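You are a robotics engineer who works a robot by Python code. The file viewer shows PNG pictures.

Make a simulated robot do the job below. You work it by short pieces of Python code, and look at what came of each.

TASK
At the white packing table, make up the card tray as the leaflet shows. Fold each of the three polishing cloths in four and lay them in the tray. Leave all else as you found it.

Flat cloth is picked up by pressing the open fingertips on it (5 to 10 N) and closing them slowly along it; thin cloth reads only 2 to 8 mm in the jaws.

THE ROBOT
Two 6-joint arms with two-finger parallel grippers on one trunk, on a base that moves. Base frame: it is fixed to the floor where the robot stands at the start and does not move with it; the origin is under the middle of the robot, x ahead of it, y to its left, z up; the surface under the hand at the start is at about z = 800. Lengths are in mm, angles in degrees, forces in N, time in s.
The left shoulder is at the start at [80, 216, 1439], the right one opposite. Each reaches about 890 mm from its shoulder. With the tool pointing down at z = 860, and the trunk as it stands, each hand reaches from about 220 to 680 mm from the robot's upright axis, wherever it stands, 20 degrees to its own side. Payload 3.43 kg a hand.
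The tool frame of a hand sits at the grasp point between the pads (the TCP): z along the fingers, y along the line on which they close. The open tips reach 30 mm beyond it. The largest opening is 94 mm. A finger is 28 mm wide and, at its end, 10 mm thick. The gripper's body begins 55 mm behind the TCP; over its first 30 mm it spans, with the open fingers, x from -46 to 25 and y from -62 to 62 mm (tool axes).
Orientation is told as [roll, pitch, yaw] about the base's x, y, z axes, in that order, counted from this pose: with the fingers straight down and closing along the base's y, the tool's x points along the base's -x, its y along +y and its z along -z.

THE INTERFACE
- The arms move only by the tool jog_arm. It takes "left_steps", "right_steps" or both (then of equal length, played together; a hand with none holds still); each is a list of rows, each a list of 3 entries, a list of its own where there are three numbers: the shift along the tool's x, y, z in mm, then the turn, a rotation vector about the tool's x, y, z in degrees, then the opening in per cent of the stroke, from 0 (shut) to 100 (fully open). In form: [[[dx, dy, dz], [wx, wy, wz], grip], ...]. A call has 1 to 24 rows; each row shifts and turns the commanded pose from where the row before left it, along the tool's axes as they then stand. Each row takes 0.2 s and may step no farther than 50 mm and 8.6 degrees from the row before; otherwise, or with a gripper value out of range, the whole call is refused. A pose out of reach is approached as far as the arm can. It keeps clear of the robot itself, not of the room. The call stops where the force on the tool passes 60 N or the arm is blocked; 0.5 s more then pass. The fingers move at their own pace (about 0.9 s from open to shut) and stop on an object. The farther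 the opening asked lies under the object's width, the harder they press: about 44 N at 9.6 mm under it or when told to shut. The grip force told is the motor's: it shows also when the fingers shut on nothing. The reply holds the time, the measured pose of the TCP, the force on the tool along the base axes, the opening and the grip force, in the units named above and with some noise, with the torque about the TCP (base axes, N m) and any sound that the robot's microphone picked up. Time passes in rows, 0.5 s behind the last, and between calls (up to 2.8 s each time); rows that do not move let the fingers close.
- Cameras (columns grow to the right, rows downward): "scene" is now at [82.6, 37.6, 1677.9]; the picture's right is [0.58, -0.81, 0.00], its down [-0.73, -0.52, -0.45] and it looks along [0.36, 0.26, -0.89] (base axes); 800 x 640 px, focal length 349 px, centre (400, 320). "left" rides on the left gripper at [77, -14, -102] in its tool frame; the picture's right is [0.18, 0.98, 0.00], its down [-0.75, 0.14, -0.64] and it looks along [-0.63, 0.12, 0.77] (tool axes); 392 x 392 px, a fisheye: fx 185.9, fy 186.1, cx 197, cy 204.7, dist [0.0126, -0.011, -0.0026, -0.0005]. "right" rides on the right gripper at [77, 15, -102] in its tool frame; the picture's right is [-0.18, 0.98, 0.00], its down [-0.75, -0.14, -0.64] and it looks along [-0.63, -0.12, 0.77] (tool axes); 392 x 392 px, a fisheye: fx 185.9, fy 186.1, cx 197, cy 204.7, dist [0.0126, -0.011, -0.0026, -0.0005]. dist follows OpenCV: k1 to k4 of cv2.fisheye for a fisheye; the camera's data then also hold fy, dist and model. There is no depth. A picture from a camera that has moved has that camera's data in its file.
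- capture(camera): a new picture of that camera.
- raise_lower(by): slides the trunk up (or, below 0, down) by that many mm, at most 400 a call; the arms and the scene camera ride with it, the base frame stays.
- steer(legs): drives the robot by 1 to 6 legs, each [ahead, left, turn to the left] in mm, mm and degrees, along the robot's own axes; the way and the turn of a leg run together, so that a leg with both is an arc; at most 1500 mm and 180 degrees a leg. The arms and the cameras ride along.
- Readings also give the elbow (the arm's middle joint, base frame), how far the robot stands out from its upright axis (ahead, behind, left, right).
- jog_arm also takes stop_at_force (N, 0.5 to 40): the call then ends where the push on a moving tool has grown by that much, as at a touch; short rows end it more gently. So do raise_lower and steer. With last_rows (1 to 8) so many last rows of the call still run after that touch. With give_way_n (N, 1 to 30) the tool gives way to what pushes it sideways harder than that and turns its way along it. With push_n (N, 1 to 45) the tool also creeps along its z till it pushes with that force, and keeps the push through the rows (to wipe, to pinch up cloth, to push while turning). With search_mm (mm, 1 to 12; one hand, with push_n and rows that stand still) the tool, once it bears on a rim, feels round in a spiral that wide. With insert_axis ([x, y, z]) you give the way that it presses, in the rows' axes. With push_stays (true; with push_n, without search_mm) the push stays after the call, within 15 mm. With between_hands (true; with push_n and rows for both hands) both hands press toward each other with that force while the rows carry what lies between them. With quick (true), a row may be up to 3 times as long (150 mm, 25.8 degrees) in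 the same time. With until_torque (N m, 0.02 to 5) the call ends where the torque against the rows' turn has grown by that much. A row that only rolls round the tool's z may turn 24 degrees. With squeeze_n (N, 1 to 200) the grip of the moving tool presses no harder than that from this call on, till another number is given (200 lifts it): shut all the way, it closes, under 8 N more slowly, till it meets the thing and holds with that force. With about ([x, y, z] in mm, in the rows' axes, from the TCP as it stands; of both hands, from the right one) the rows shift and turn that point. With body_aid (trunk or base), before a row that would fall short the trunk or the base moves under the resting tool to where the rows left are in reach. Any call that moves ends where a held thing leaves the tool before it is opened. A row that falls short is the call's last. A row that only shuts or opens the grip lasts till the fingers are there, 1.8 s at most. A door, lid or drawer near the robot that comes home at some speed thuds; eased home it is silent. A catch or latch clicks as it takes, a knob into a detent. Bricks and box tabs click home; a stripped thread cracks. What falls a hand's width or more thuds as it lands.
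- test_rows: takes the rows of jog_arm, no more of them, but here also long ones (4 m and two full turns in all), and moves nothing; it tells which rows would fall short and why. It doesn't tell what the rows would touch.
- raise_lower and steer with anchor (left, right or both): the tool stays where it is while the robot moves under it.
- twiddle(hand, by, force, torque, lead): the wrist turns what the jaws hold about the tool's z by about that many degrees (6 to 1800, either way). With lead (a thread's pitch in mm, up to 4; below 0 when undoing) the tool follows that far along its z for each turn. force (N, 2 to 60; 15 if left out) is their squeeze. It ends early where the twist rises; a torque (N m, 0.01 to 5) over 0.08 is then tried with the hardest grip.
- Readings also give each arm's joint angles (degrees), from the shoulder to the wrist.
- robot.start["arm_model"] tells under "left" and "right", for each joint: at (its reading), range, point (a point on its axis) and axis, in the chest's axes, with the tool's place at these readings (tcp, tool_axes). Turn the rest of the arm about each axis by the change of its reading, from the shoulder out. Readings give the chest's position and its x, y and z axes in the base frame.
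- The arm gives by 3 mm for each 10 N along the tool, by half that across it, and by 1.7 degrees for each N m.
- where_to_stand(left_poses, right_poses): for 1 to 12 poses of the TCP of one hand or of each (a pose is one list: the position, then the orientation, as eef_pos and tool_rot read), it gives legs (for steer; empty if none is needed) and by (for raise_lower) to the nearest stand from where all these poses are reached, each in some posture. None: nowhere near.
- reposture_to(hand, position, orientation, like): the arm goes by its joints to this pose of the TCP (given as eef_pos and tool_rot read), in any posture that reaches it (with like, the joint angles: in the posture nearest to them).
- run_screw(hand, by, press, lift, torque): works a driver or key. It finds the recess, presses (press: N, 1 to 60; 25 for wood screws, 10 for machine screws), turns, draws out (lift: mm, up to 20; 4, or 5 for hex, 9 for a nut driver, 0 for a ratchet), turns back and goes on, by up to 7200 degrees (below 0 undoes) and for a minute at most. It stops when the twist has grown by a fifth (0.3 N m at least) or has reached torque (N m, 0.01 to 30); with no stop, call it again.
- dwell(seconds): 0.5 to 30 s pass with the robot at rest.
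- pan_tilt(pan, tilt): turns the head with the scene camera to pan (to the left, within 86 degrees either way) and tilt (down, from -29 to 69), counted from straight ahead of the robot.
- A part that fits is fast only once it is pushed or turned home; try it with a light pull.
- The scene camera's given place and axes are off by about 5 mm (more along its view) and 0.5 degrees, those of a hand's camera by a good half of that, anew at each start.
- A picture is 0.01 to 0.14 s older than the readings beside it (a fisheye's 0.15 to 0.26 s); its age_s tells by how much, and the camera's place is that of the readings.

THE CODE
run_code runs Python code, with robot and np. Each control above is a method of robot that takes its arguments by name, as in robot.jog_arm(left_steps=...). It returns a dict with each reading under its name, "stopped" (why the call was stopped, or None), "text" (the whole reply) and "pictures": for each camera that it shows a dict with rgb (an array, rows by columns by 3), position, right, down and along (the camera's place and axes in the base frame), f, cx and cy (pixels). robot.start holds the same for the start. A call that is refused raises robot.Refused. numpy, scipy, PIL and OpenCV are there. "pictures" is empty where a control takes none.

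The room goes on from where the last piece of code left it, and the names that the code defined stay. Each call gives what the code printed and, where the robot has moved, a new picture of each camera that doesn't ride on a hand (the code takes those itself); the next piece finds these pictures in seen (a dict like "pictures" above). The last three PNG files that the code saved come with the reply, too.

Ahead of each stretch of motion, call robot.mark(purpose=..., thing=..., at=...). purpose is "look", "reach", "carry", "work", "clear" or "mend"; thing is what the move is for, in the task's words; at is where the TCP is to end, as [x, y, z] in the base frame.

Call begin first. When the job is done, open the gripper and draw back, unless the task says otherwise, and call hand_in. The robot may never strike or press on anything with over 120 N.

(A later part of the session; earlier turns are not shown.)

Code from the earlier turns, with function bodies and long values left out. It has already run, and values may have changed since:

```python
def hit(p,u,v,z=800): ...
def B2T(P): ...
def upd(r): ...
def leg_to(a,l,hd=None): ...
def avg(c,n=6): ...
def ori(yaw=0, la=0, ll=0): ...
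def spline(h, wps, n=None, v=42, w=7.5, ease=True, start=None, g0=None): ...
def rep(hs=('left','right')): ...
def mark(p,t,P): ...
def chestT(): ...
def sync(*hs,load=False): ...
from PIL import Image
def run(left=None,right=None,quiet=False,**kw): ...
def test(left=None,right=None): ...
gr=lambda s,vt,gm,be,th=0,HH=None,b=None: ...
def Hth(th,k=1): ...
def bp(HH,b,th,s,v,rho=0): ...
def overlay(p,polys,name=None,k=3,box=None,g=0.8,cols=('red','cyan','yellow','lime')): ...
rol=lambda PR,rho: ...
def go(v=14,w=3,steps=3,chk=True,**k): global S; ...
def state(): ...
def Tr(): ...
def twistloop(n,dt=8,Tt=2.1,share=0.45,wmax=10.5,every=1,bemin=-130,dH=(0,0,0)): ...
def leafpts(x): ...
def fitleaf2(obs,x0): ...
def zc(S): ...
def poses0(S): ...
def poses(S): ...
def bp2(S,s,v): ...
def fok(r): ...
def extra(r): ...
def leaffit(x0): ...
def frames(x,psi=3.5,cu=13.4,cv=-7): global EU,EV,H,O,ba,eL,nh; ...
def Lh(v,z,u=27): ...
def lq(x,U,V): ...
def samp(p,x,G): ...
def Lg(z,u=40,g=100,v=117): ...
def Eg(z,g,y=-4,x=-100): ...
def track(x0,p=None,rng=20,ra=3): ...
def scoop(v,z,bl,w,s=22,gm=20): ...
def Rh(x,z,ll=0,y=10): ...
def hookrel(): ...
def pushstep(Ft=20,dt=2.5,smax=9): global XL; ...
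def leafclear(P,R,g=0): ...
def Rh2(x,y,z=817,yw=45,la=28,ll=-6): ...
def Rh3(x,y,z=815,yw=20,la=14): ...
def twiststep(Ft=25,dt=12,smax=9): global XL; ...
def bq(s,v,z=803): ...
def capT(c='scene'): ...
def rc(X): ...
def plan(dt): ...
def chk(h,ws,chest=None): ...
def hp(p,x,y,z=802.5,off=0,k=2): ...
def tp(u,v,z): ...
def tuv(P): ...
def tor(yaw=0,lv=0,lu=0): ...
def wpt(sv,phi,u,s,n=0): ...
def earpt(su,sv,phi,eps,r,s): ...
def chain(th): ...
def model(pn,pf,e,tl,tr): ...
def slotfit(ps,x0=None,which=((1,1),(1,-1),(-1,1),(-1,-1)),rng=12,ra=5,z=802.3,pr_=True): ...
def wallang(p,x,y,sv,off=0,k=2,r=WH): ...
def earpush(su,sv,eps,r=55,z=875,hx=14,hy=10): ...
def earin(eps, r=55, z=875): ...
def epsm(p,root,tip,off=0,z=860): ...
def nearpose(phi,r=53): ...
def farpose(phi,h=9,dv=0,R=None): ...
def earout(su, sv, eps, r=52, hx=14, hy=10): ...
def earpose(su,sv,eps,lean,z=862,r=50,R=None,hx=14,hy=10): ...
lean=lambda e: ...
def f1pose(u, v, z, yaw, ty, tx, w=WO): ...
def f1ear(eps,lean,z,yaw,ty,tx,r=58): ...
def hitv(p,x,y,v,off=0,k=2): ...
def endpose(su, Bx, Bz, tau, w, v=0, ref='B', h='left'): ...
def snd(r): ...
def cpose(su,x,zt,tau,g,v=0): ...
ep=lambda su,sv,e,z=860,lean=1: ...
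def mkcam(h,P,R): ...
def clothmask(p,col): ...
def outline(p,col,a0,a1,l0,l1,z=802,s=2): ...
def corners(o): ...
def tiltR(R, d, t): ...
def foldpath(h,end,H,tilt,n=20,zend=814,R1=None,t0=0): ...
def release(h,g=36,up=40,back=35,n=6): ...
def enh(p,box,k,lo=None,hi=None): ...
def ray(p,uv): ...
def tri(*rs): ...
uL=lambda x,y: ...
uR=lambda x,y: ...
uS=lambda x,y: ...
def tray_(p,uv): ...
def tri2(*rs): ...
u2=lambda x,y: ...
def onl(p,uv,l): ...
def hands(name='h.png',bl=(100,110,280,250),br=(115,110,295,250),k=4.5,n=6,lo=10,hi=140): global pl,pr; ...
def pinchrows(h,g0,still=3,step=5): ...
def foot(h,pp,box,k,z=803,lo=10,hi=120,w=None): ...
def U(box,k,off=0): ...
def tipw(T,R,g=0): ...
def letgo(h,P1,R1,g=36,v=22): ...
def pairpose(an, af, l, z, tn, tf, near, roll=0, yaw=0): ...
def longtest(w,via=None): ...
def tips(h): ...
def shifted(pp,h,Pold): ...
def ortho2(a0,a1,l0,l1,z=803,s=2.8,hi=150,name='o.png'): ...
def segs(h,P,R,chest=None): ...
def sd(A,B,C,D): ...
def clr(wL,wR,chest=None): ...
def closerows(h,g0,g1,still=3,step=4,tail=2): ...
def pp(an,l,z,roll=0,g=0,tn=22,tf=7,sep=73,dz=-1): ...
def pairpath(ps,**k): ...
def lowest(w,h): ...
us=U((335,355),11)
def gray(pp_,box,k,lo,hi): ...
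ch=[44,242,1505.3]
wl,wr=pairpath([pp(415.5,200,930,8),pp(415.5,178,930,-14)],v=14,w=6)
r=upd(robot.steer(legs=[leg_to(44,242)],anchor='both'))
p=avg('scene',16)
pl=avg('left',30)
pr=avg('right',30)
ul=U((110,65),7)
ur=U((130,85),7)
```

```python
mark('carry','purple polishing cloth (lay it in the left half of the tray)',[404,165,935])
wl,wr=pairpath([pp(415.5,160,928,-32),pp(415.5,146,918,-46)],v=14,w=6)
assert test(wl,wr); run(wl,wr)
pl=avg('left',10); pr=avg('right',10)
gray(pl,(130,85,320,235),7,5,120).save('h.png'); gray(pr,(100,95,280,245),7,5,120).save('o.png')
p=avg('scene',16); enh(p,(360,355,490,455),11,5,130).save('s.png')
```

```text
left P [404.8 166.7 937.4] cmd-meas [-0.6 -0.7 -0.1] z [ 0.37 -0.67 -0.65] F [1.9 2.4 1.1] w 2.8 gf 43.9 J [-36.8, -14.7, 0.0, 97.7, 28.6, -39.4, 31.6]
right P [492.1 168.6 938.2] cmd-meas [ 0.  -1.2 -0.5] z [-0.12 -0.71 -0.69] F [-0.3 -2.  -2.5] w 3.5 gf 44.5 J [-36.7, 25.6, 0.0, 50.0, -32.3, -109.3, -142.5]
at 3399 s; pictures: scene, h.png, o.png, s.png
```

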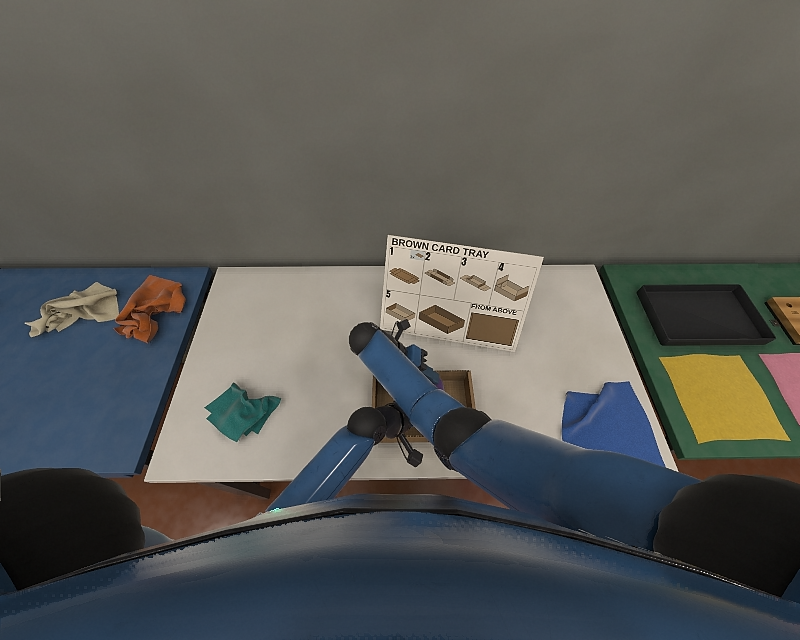

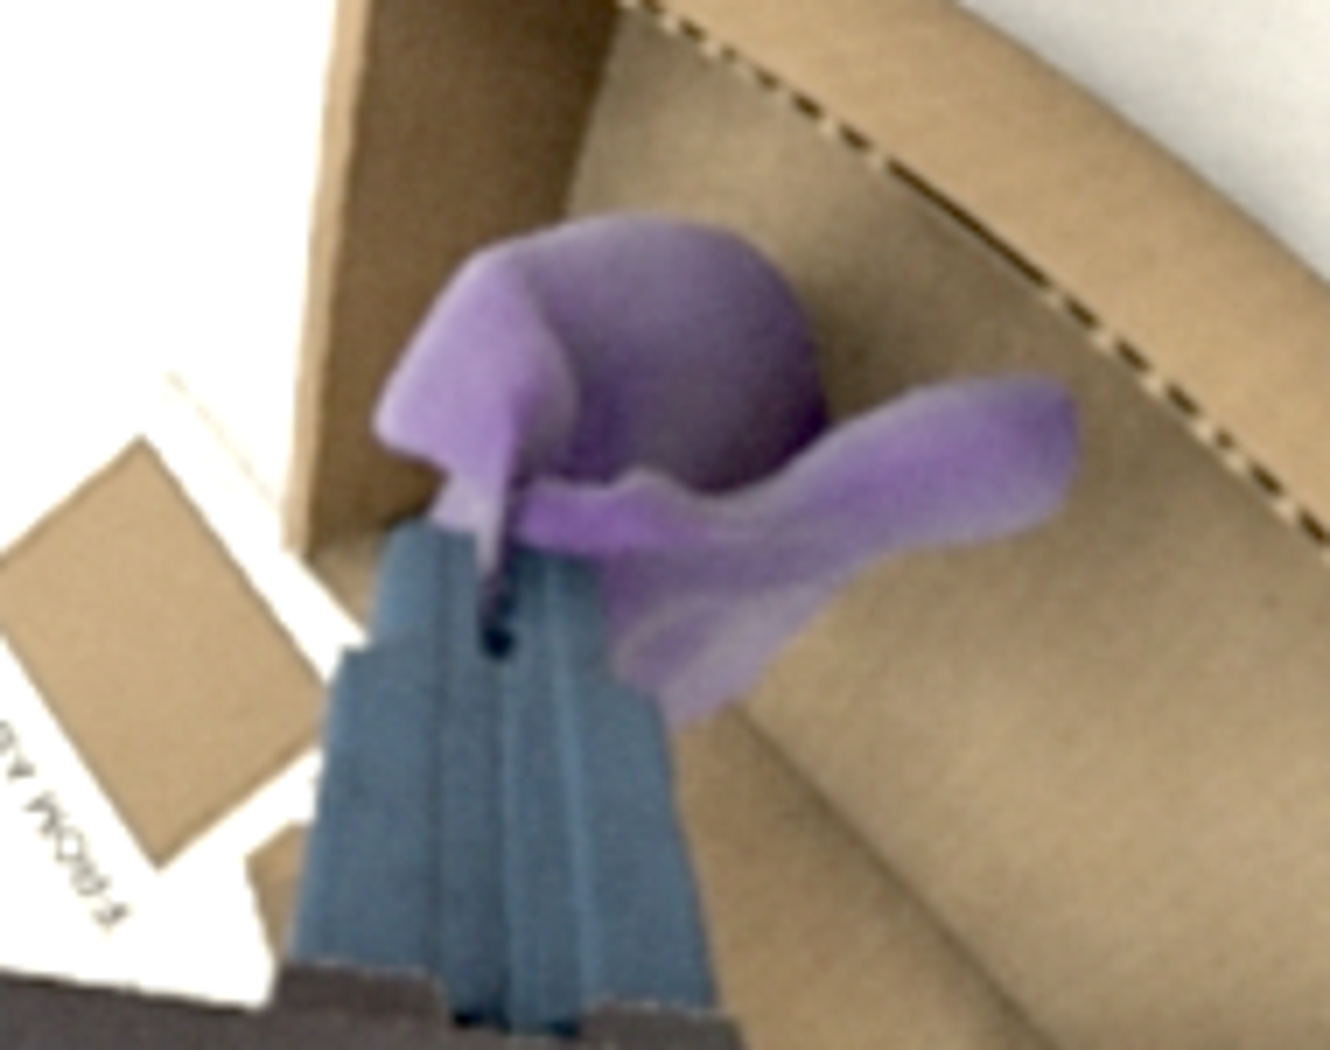

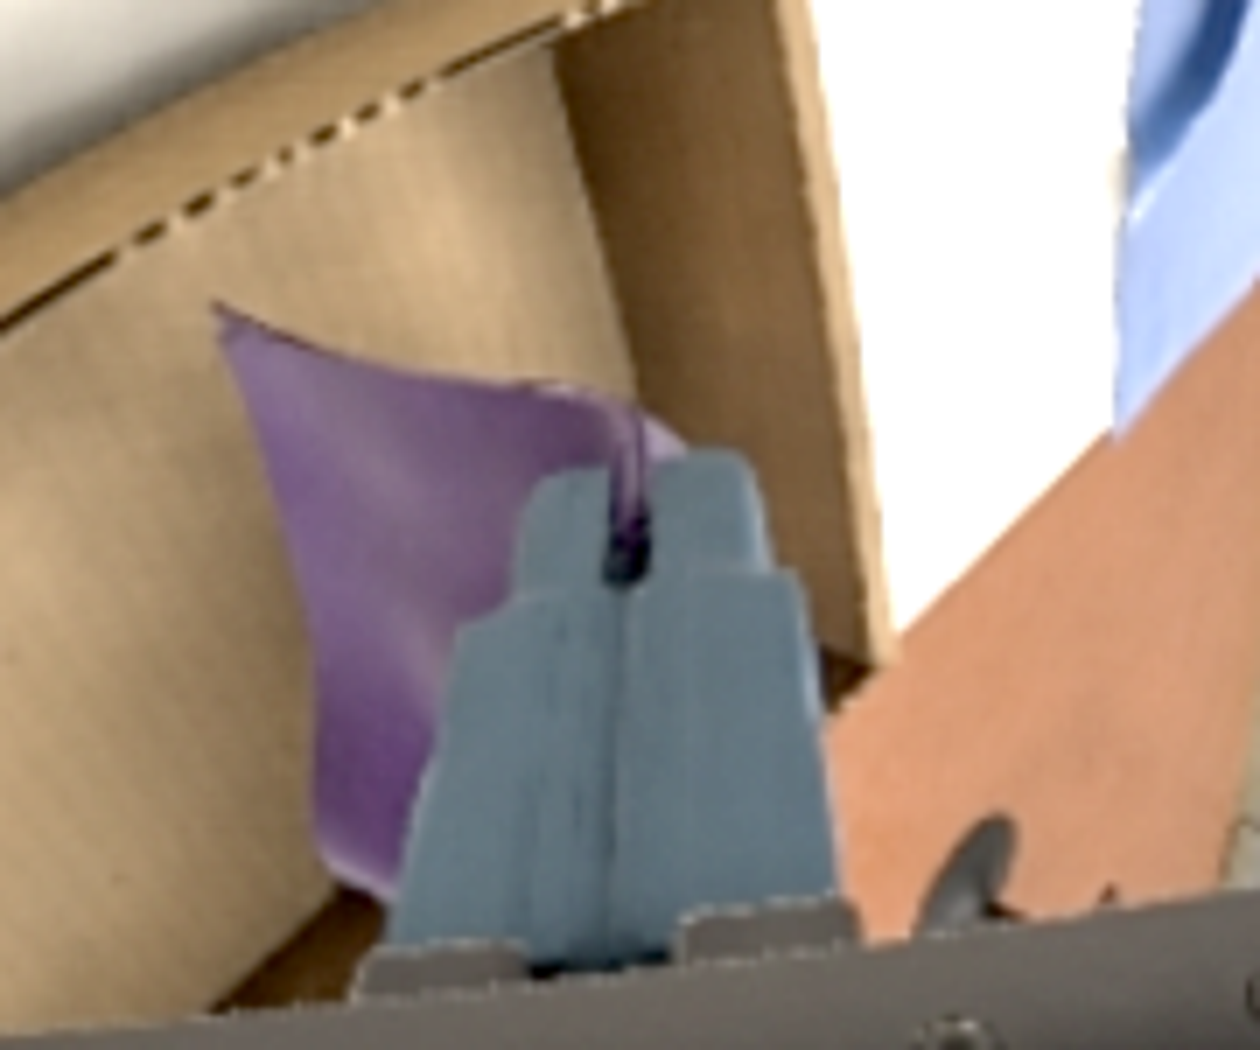

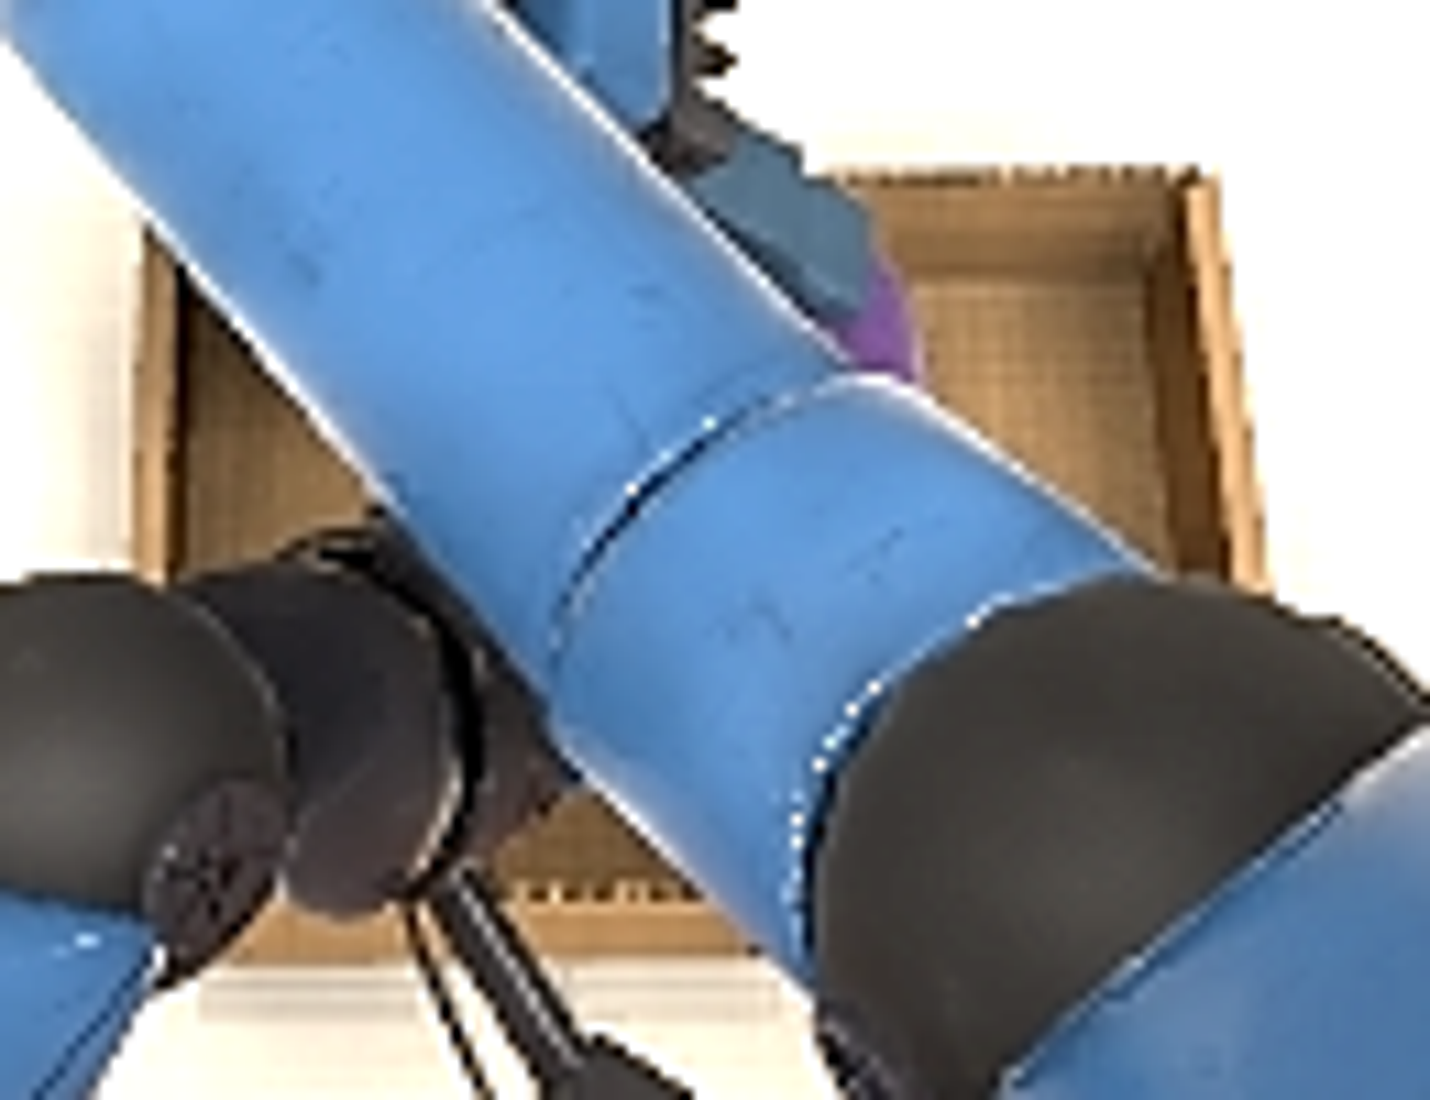

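```python
ul=U((130,85),7); ur=U((100,95),7)
print('lead tube',tri2(tray_(pl,ul(1078,440)),tray_(pr,ur(335,868))))
for q in((1070,385),(1060,500)): print(q,[B2T(hit(pl,*ul(*q),z)).round() for z in(815,825,835)])
print([B2T(hit(pr,*ur(215,303),z)).round() for z in(820,830,840)])
```

```text
lead tube (array([400.2, 176.8, 829.4]), [2.5, 2.5])
(1070, 385) [array([403., 166., 815.]), array([397., 168., 825.]), array([391., 170., 835.])]
(1060, 500) [array([421., 175., 815.]), array([414., 177., 825.]), array([407., 178., 835.])]
[array([508., 150., 820.]), array([512., 154., 830.]), array([515., 158., 840.])]
at 3399 s; pictures: none, as the robot has not moved
```

```python
def pp2(an,l,z,rn,rf,**k): return pp(an,l,z,rn,**k)[0],pp(an,l,z,rf,**k)[1]
ps=[pp2(415.5,120,912,-58,-46),pp2(415.5,116,898,-63,-46),pp2(415.5,140,892,-60,-44),pp2(415.5,165,886,-53,-40)]
wl,wr=pairpath(ps,v=11,w=6)
print(len(wl),min(lowest(a,'left')[2] for a in wl),[clr(a,b)[[0,7]] for a,b in zip(wl,wr)][::3]); assert test(wl,wr); run(wl,wr)
pl=avg('left',10); pr=avg('right',10)
gray(pl,(130,85,320,235),7,5,120).save('h.png'); gray(pr,(80,95,260,245),7,5,120).save('o.png')
```

```text
10 873.0 [array([127.,  51.]), array([163.,  51.]), array([173.,  45.]), array([166.,  43.])]
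left P [405.  188.2 903.1] cmd-meas [-0.8 -1.  -0.4] z [ 0.37 -0.74 -0.56] F [3.9 1.5 1.2] w 2.8 gf 43.7 J [-29.5, -15.1, 0.0, 88.1, 53.8, -34.4, 5.5]
right P [491.9 185.  907.6] cmd-meas [ 0.3 -0.9  0.2] z [-0.12 -0.64 -0.76] F [ 0.4 -2.2 -1.8] w 3.5 gf 43.9 J [-36.7, 27.8, 0.0, 43.1, -26.8, -101.8, -139.5]
at 3401 s; pictures: scene, h.png, o.png
```

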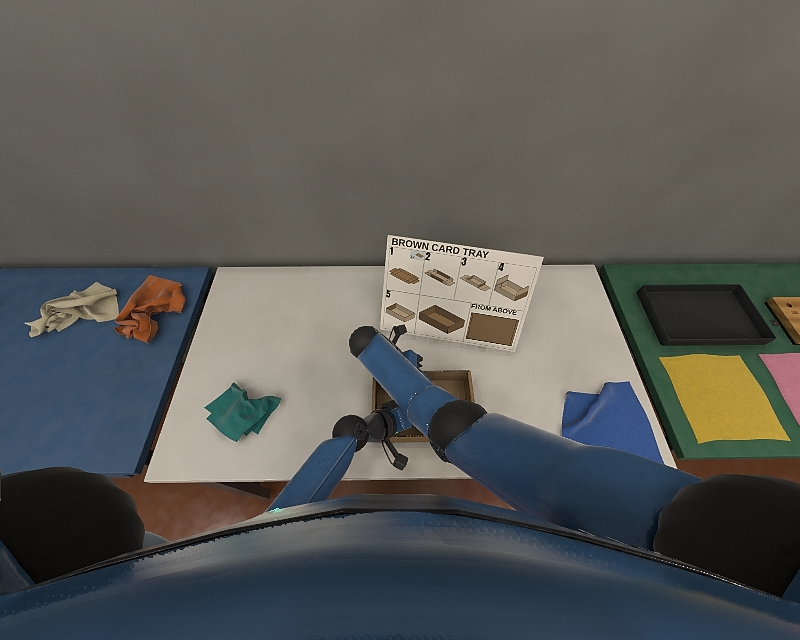

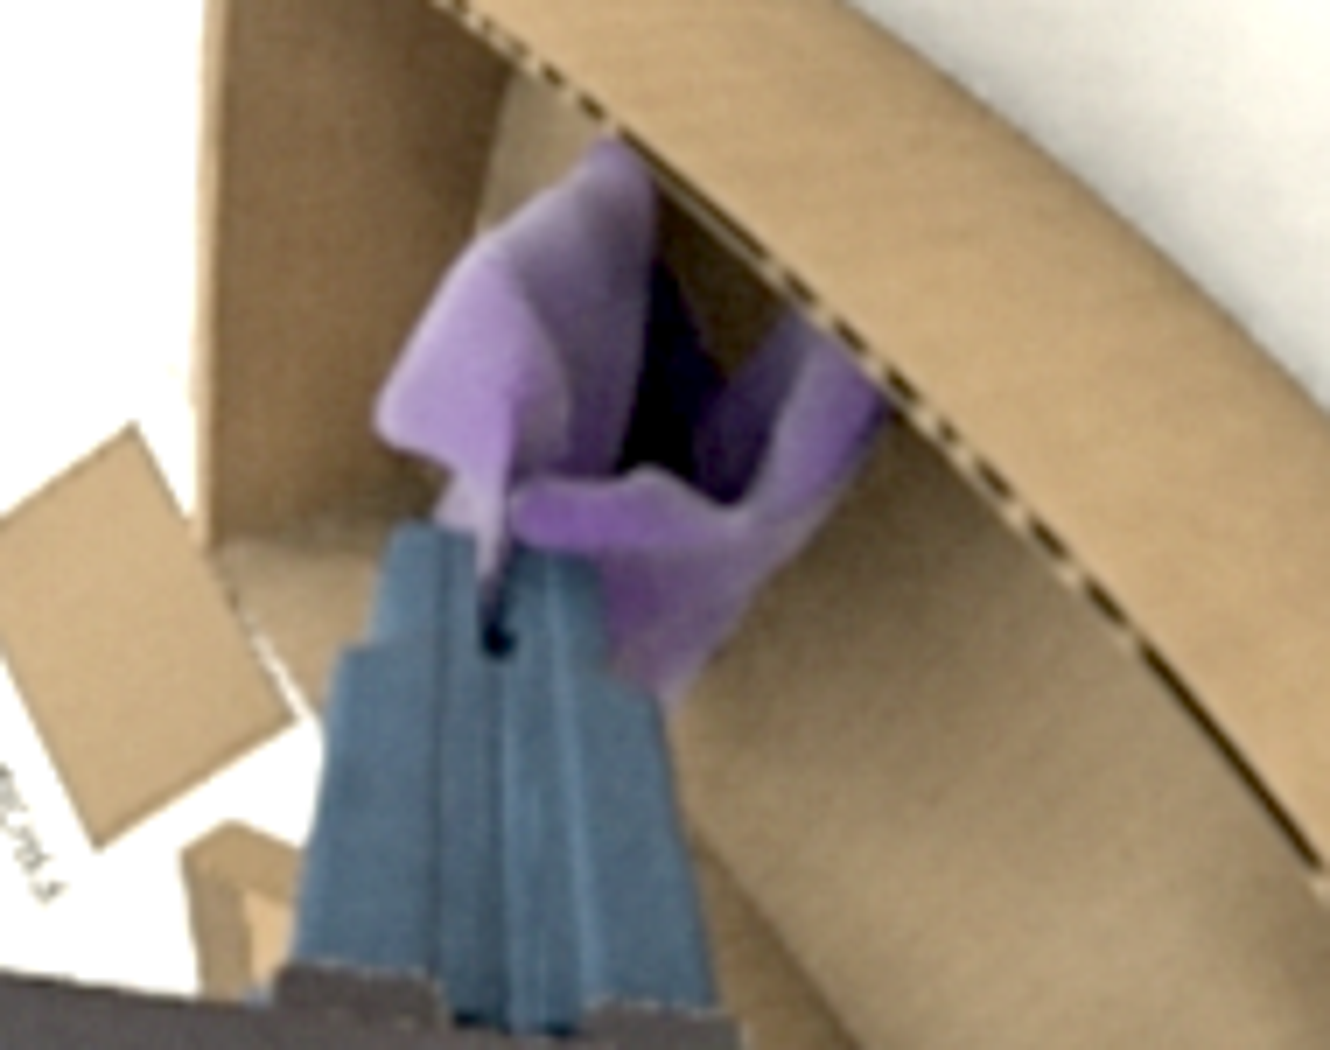

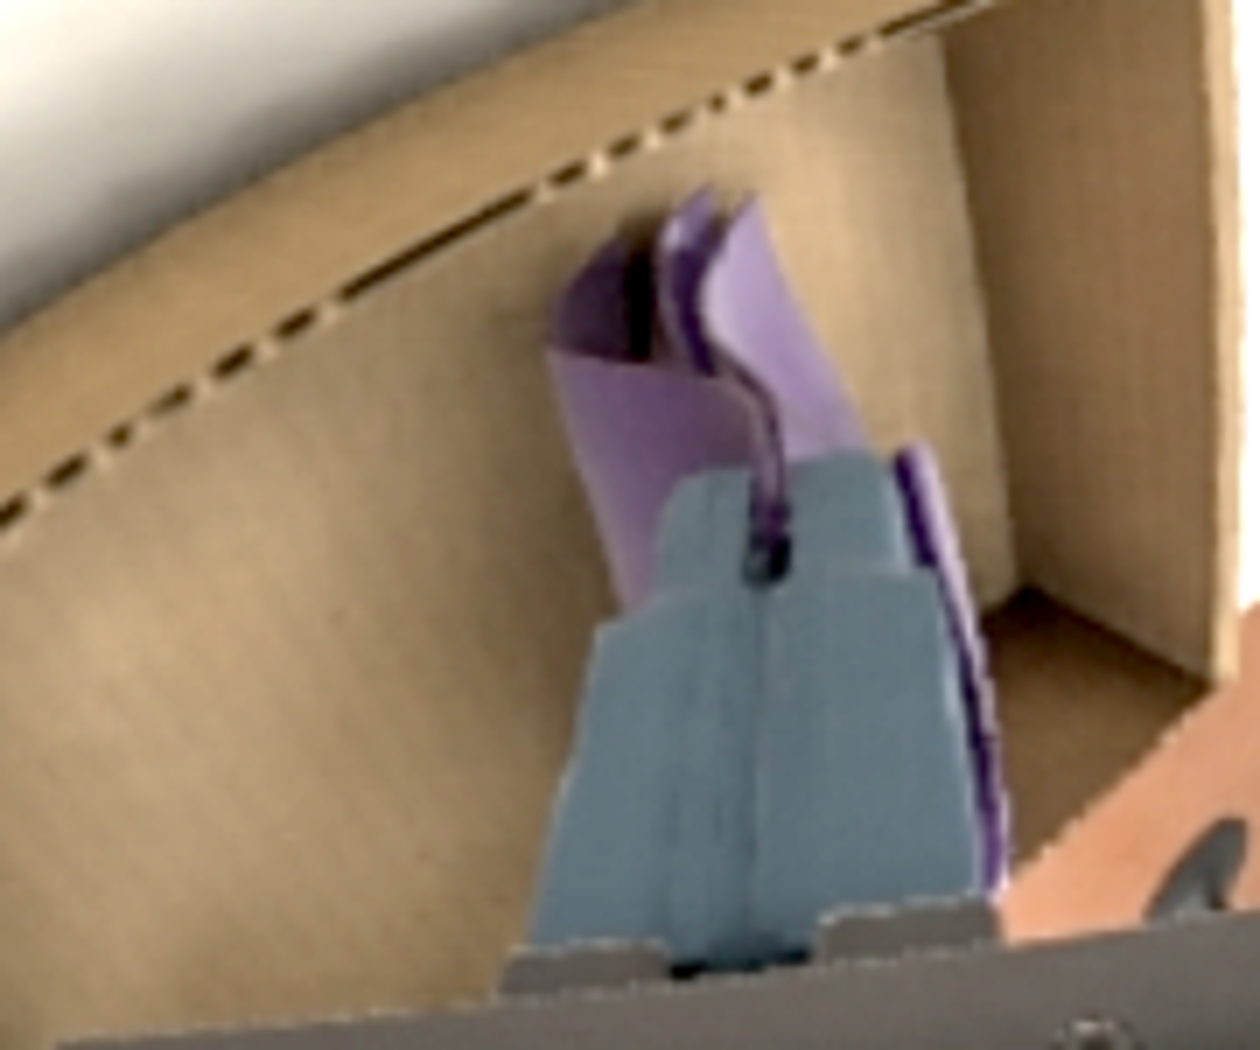

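```python
mark('carry','purple polishing cloth (lay it in the left half of the tray)',[404,256,843])
ps=[pp2(415.5,198,869,-40,-32),pp2(415.5,222,847,-26,-22),pp2(415.5,241,829,-14,-13),pp2(415.5,253,817,-7,-7)]
wl,wr=pairpath(ps,v=13,w=6)
print(len(wl),min(lowest(a,'left')[2] for a in wl)); assert test(wl,wr); run(wl,wr)
pl=avg('left',10); pr=avg('right',10)
gray(pl,(60,130,250,250),7,5,120).save('h.png'); gray(pr,(150,110,330,245),7,5,120).save('o.png')
p=avg('scene',16); enh(p,(360,355,490,455),11,5,130).save('s.png')
```

```text
10 878.0
left P [404.8 256.7 845.4] cmd-meas [-0.5 -0.3 -0.8] z [ 0.38 -0.11 -0.92] F [2.7 2.  3.8] w 2.4 gf 43.5 J [-40.9, -10.9, 0.0, 87.6, -11.6, -55.9, 47.6]
right P [491.5 257.4 846.7] cmd-meas [ 0.7 -0.8 -1.1] z [-0.12 -0.12 -0.99] F [-0.3 -1.5  0.7] w 3.5 gf 43.8 J [-33.4, 24.5, 0.0, 45.7, -1.9, -79.9, -146.2]
at 3404 s; pictures: scene, h.png, o.png, s.png
```

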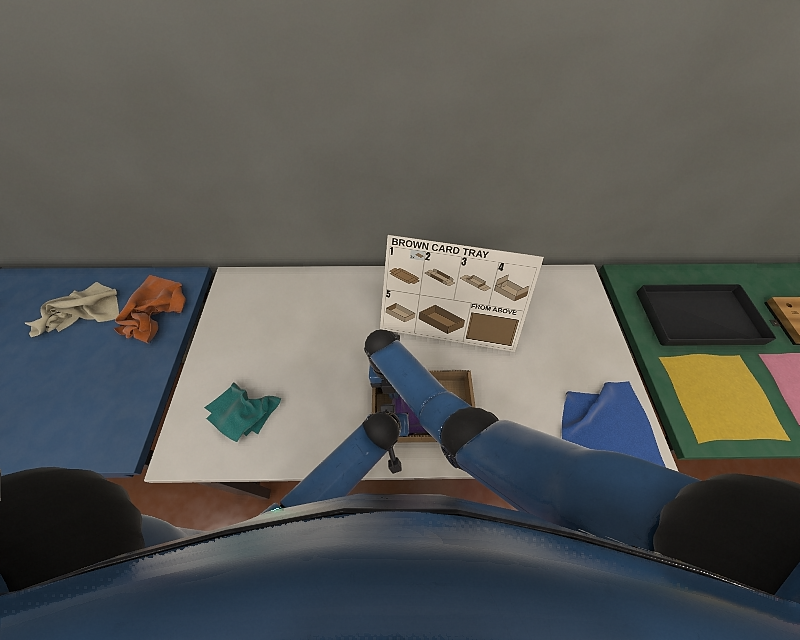

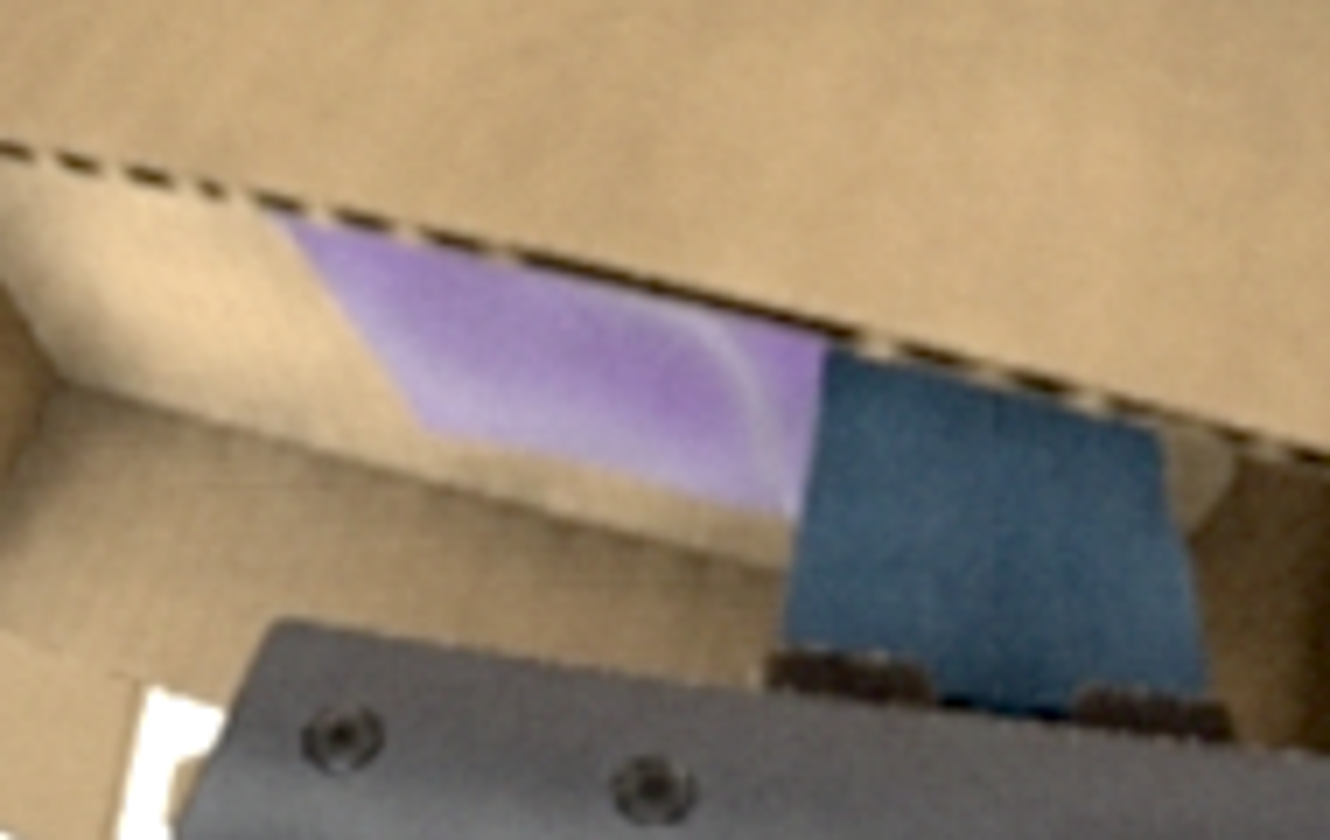

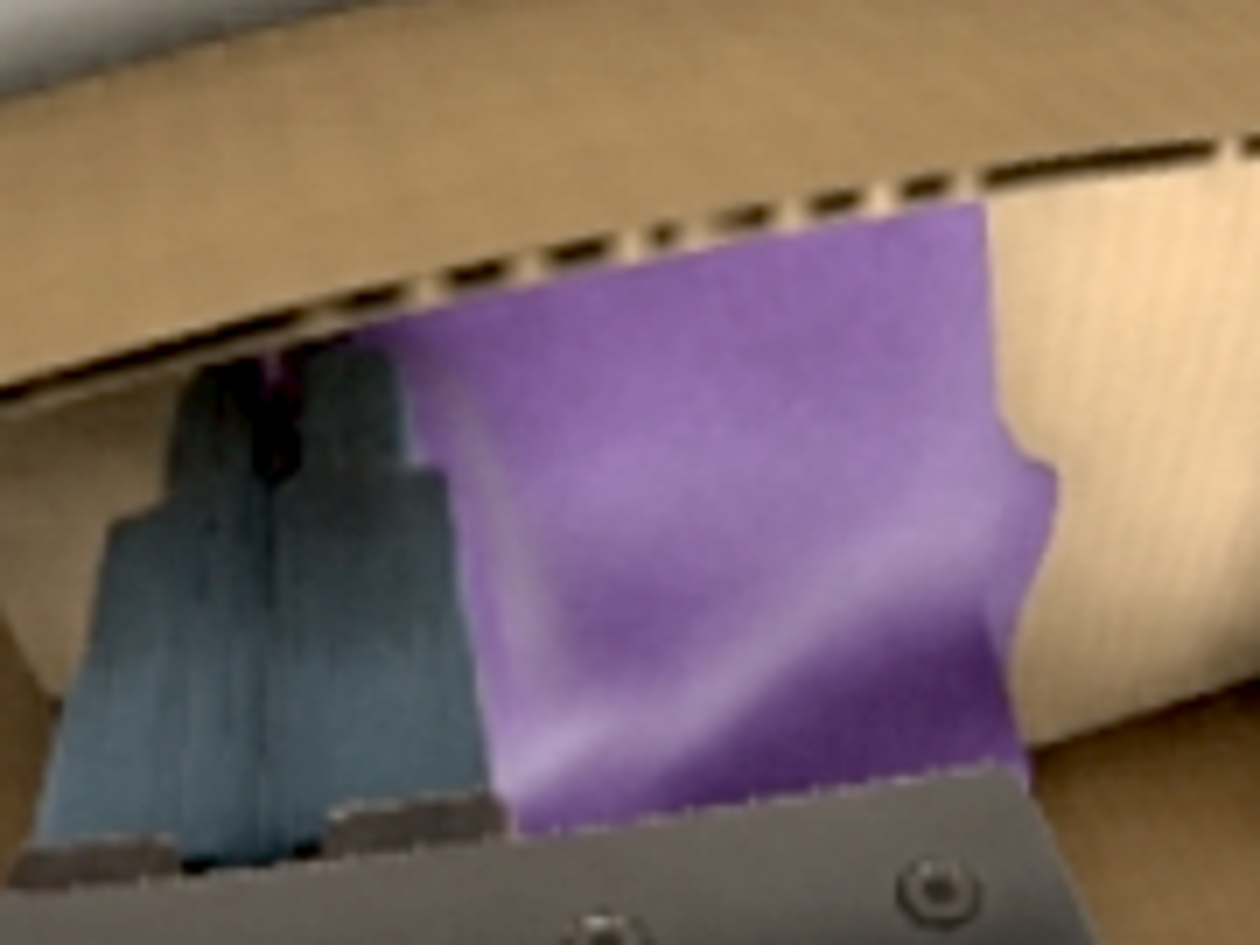

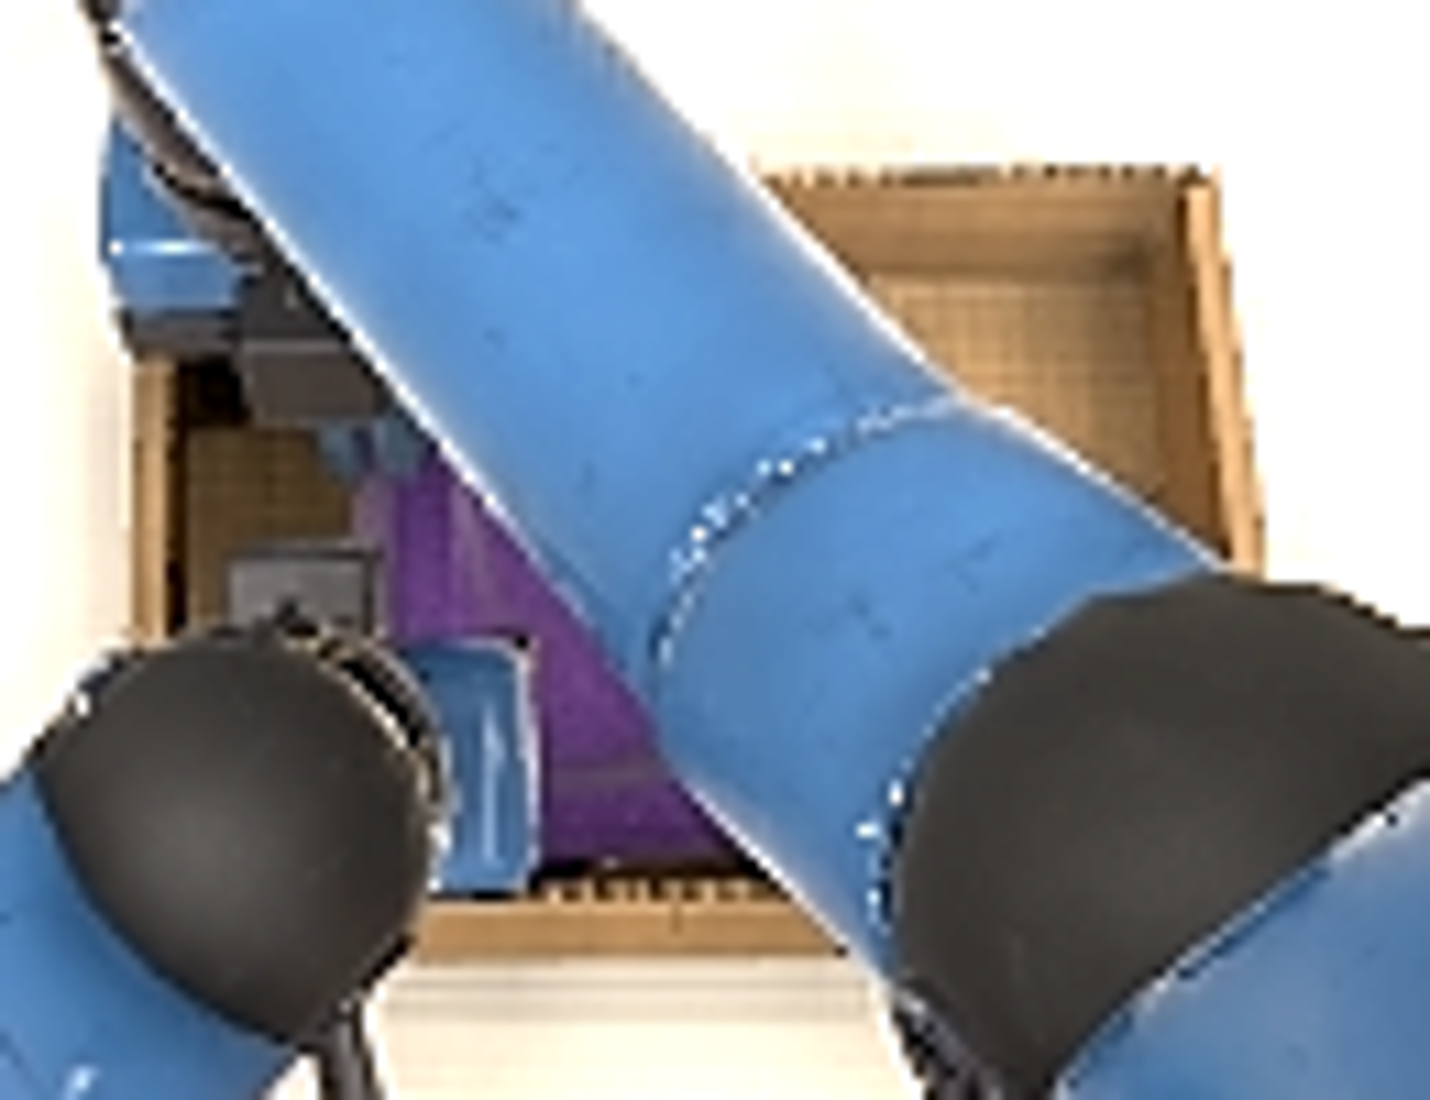

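```python
mark('clear','purple polishing cloth',[385,360,960])
rows=[(253,817,-7,12),(254,819,-6,17),(256,824,-5,18),(261,831,-3,18),(268,839,-1,18),(275,848,0,18),(278,860,0,18),(278,876,0,22)]
wl=[pp(415.5,l,z,ro,g)[0] for l,z,ro,g in rows]; wr=[pp(415.5,l,z,ro,g)[1] for l,z,ro,g in rows]
a=spline('left',[tipw([400,320,910],ori(-15,18),36),tipw([390,420,930],ori(-50,12),36)],n=12,start=wl[-1][:2],g0=22)
b=spline('right',[tipw([485,235,900],ori(160,-3),20),tipw([460,120,895],ori(95,5),20)],n=12,start=wr[-1][:2],g0=22)
wl+=a; wr+=b
assert test(wl,wr); run(wl,wr)
pl=avg('left',12); pr=avg('right',12)
gray(pr,(90,70,310,240),6,5,125).save('h.png'); gray(pl,(60,120,280,260),6,5,125).save('o.png')
p=avg('scene',16); enh(p,(360,355,490,455),11,5,130).save('s.png')
```

```text
left P [383.5 421.1 959.7] cmd-meas [ 0.3 -1.1 -0.4] z [ 0.21  0.   -0.98] F [1.7 1.7 1.8] w 33.6 gf 0.1 J [-9.2, -22.1, 0.0, 119.5, -2.1, -85.4, -40.5]
right P [457.1 120.7 925. ] cmd-meas [ 0.3 -0.7 -0.1] z [ 0.09  0.   -1.  ] F [ 0.6 -1.7 -1. ] w 20.6 gf 0.1 J [-17.1, -4.2, 0.0, 98.7, -1.4, -89.5, -78.2]
at 3413 s; pictures: scene, h.png, o.png, s.png
```

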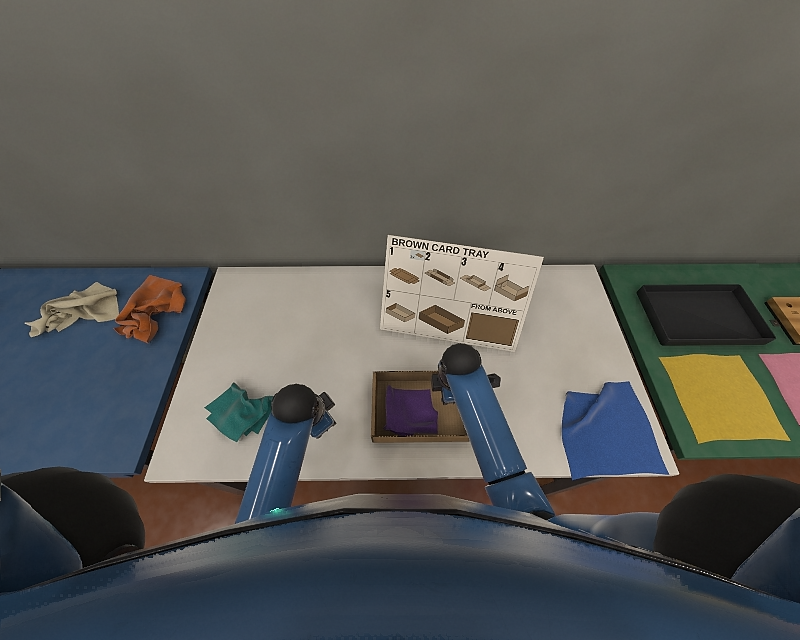

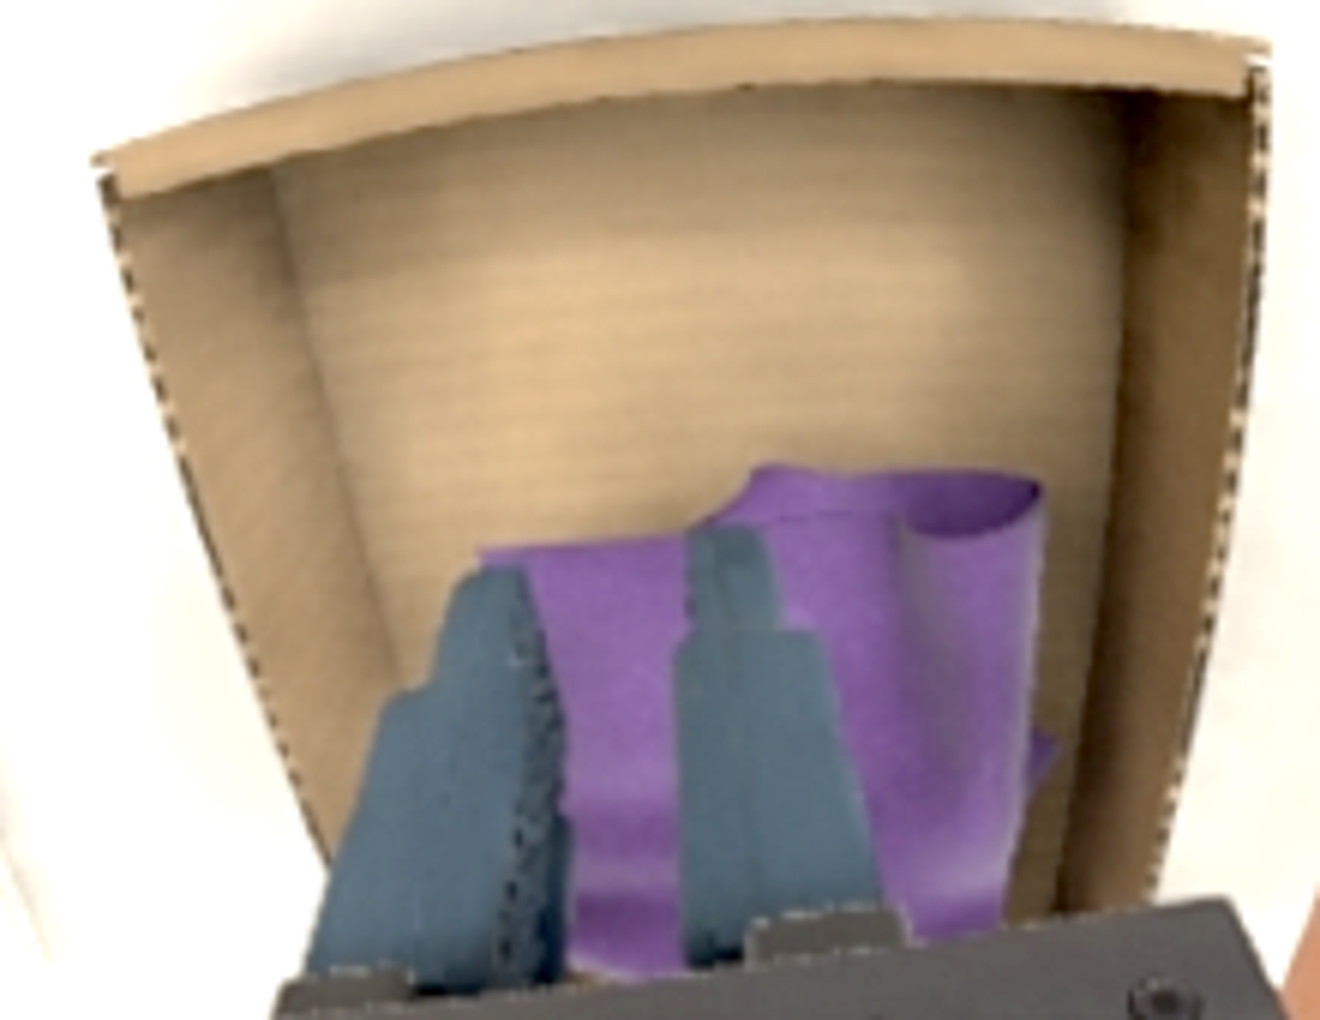

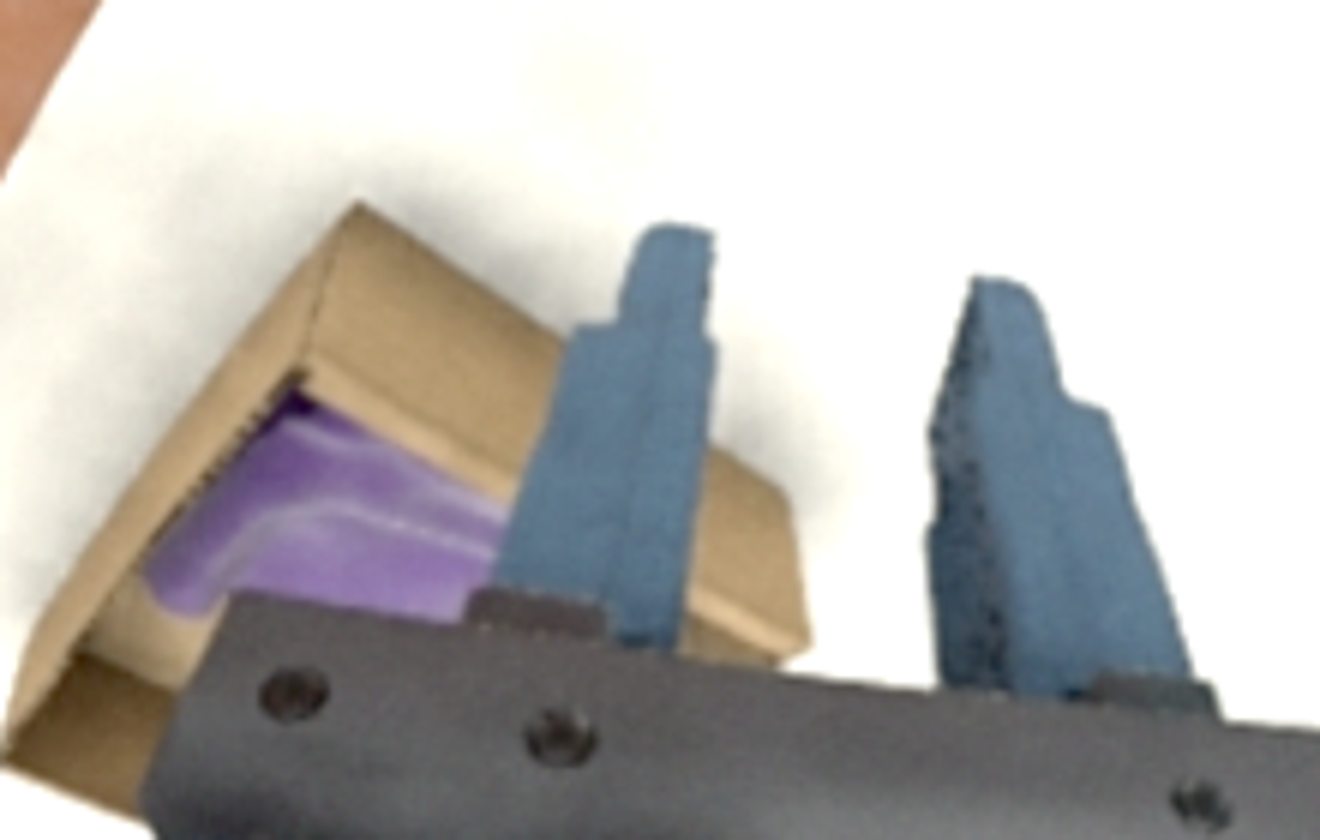

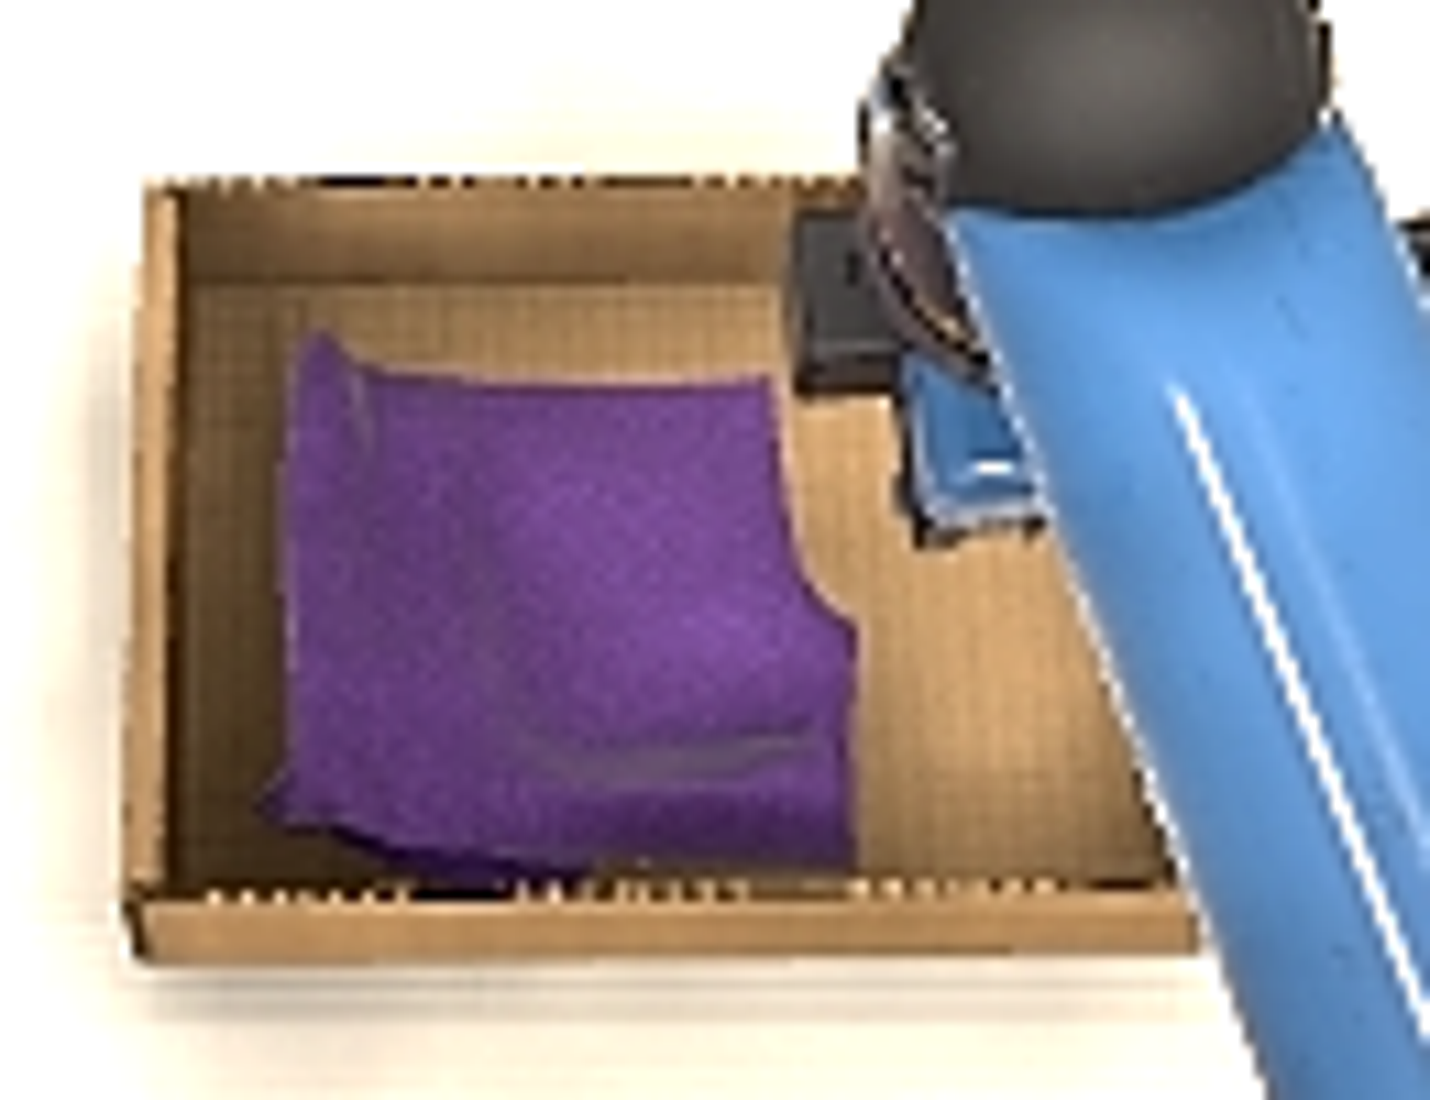

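```python
ur=U((90,70),6); us=U((360,355),11); ul=U((60,120),6)
print('top corner',tri2(tray_(pr,ur(478,550)),tray_(p,us(770,378))))
print('bulge',tri2(tray_(pr,ur(762,465)),tray_(p,us(856,630))))
print('tube near',tri2(tray_(pr,ur(1043,490)),tray_(p,us(853,868))))
print('crest',tri2(tray_(pr,ur(975,542)),tray_(pl,ul(185,615))))
print('poke',[B2T(hit(pr,*ur(1061,742),z)).round() for z in(805,812,820)])
pr=avg('right',30); gray(pr,(195,135,285,230),12,15,125).save('h.png')
p=avg('scene',40); gray(p,(378,415,448,442),20,5,90).save('s.png')
```

```text
top corner (array([510.1, 155.1, 795.3]), [2.3, 2.3])
bulge (array([443.3, 137.4, 794.7]), [2.3, 2.3])
tube near (array([382.2, 142.2, 799.7]), [1.6, 1.6])
crest (array([403.1, 144.3, 823.7]), [0.6, 0.6])
poke [array([373., 209., 805.]), array([375., 203., 812.]), array([378., 197., 820.])]
at 3413 s; pictures: h.png, s.png
```

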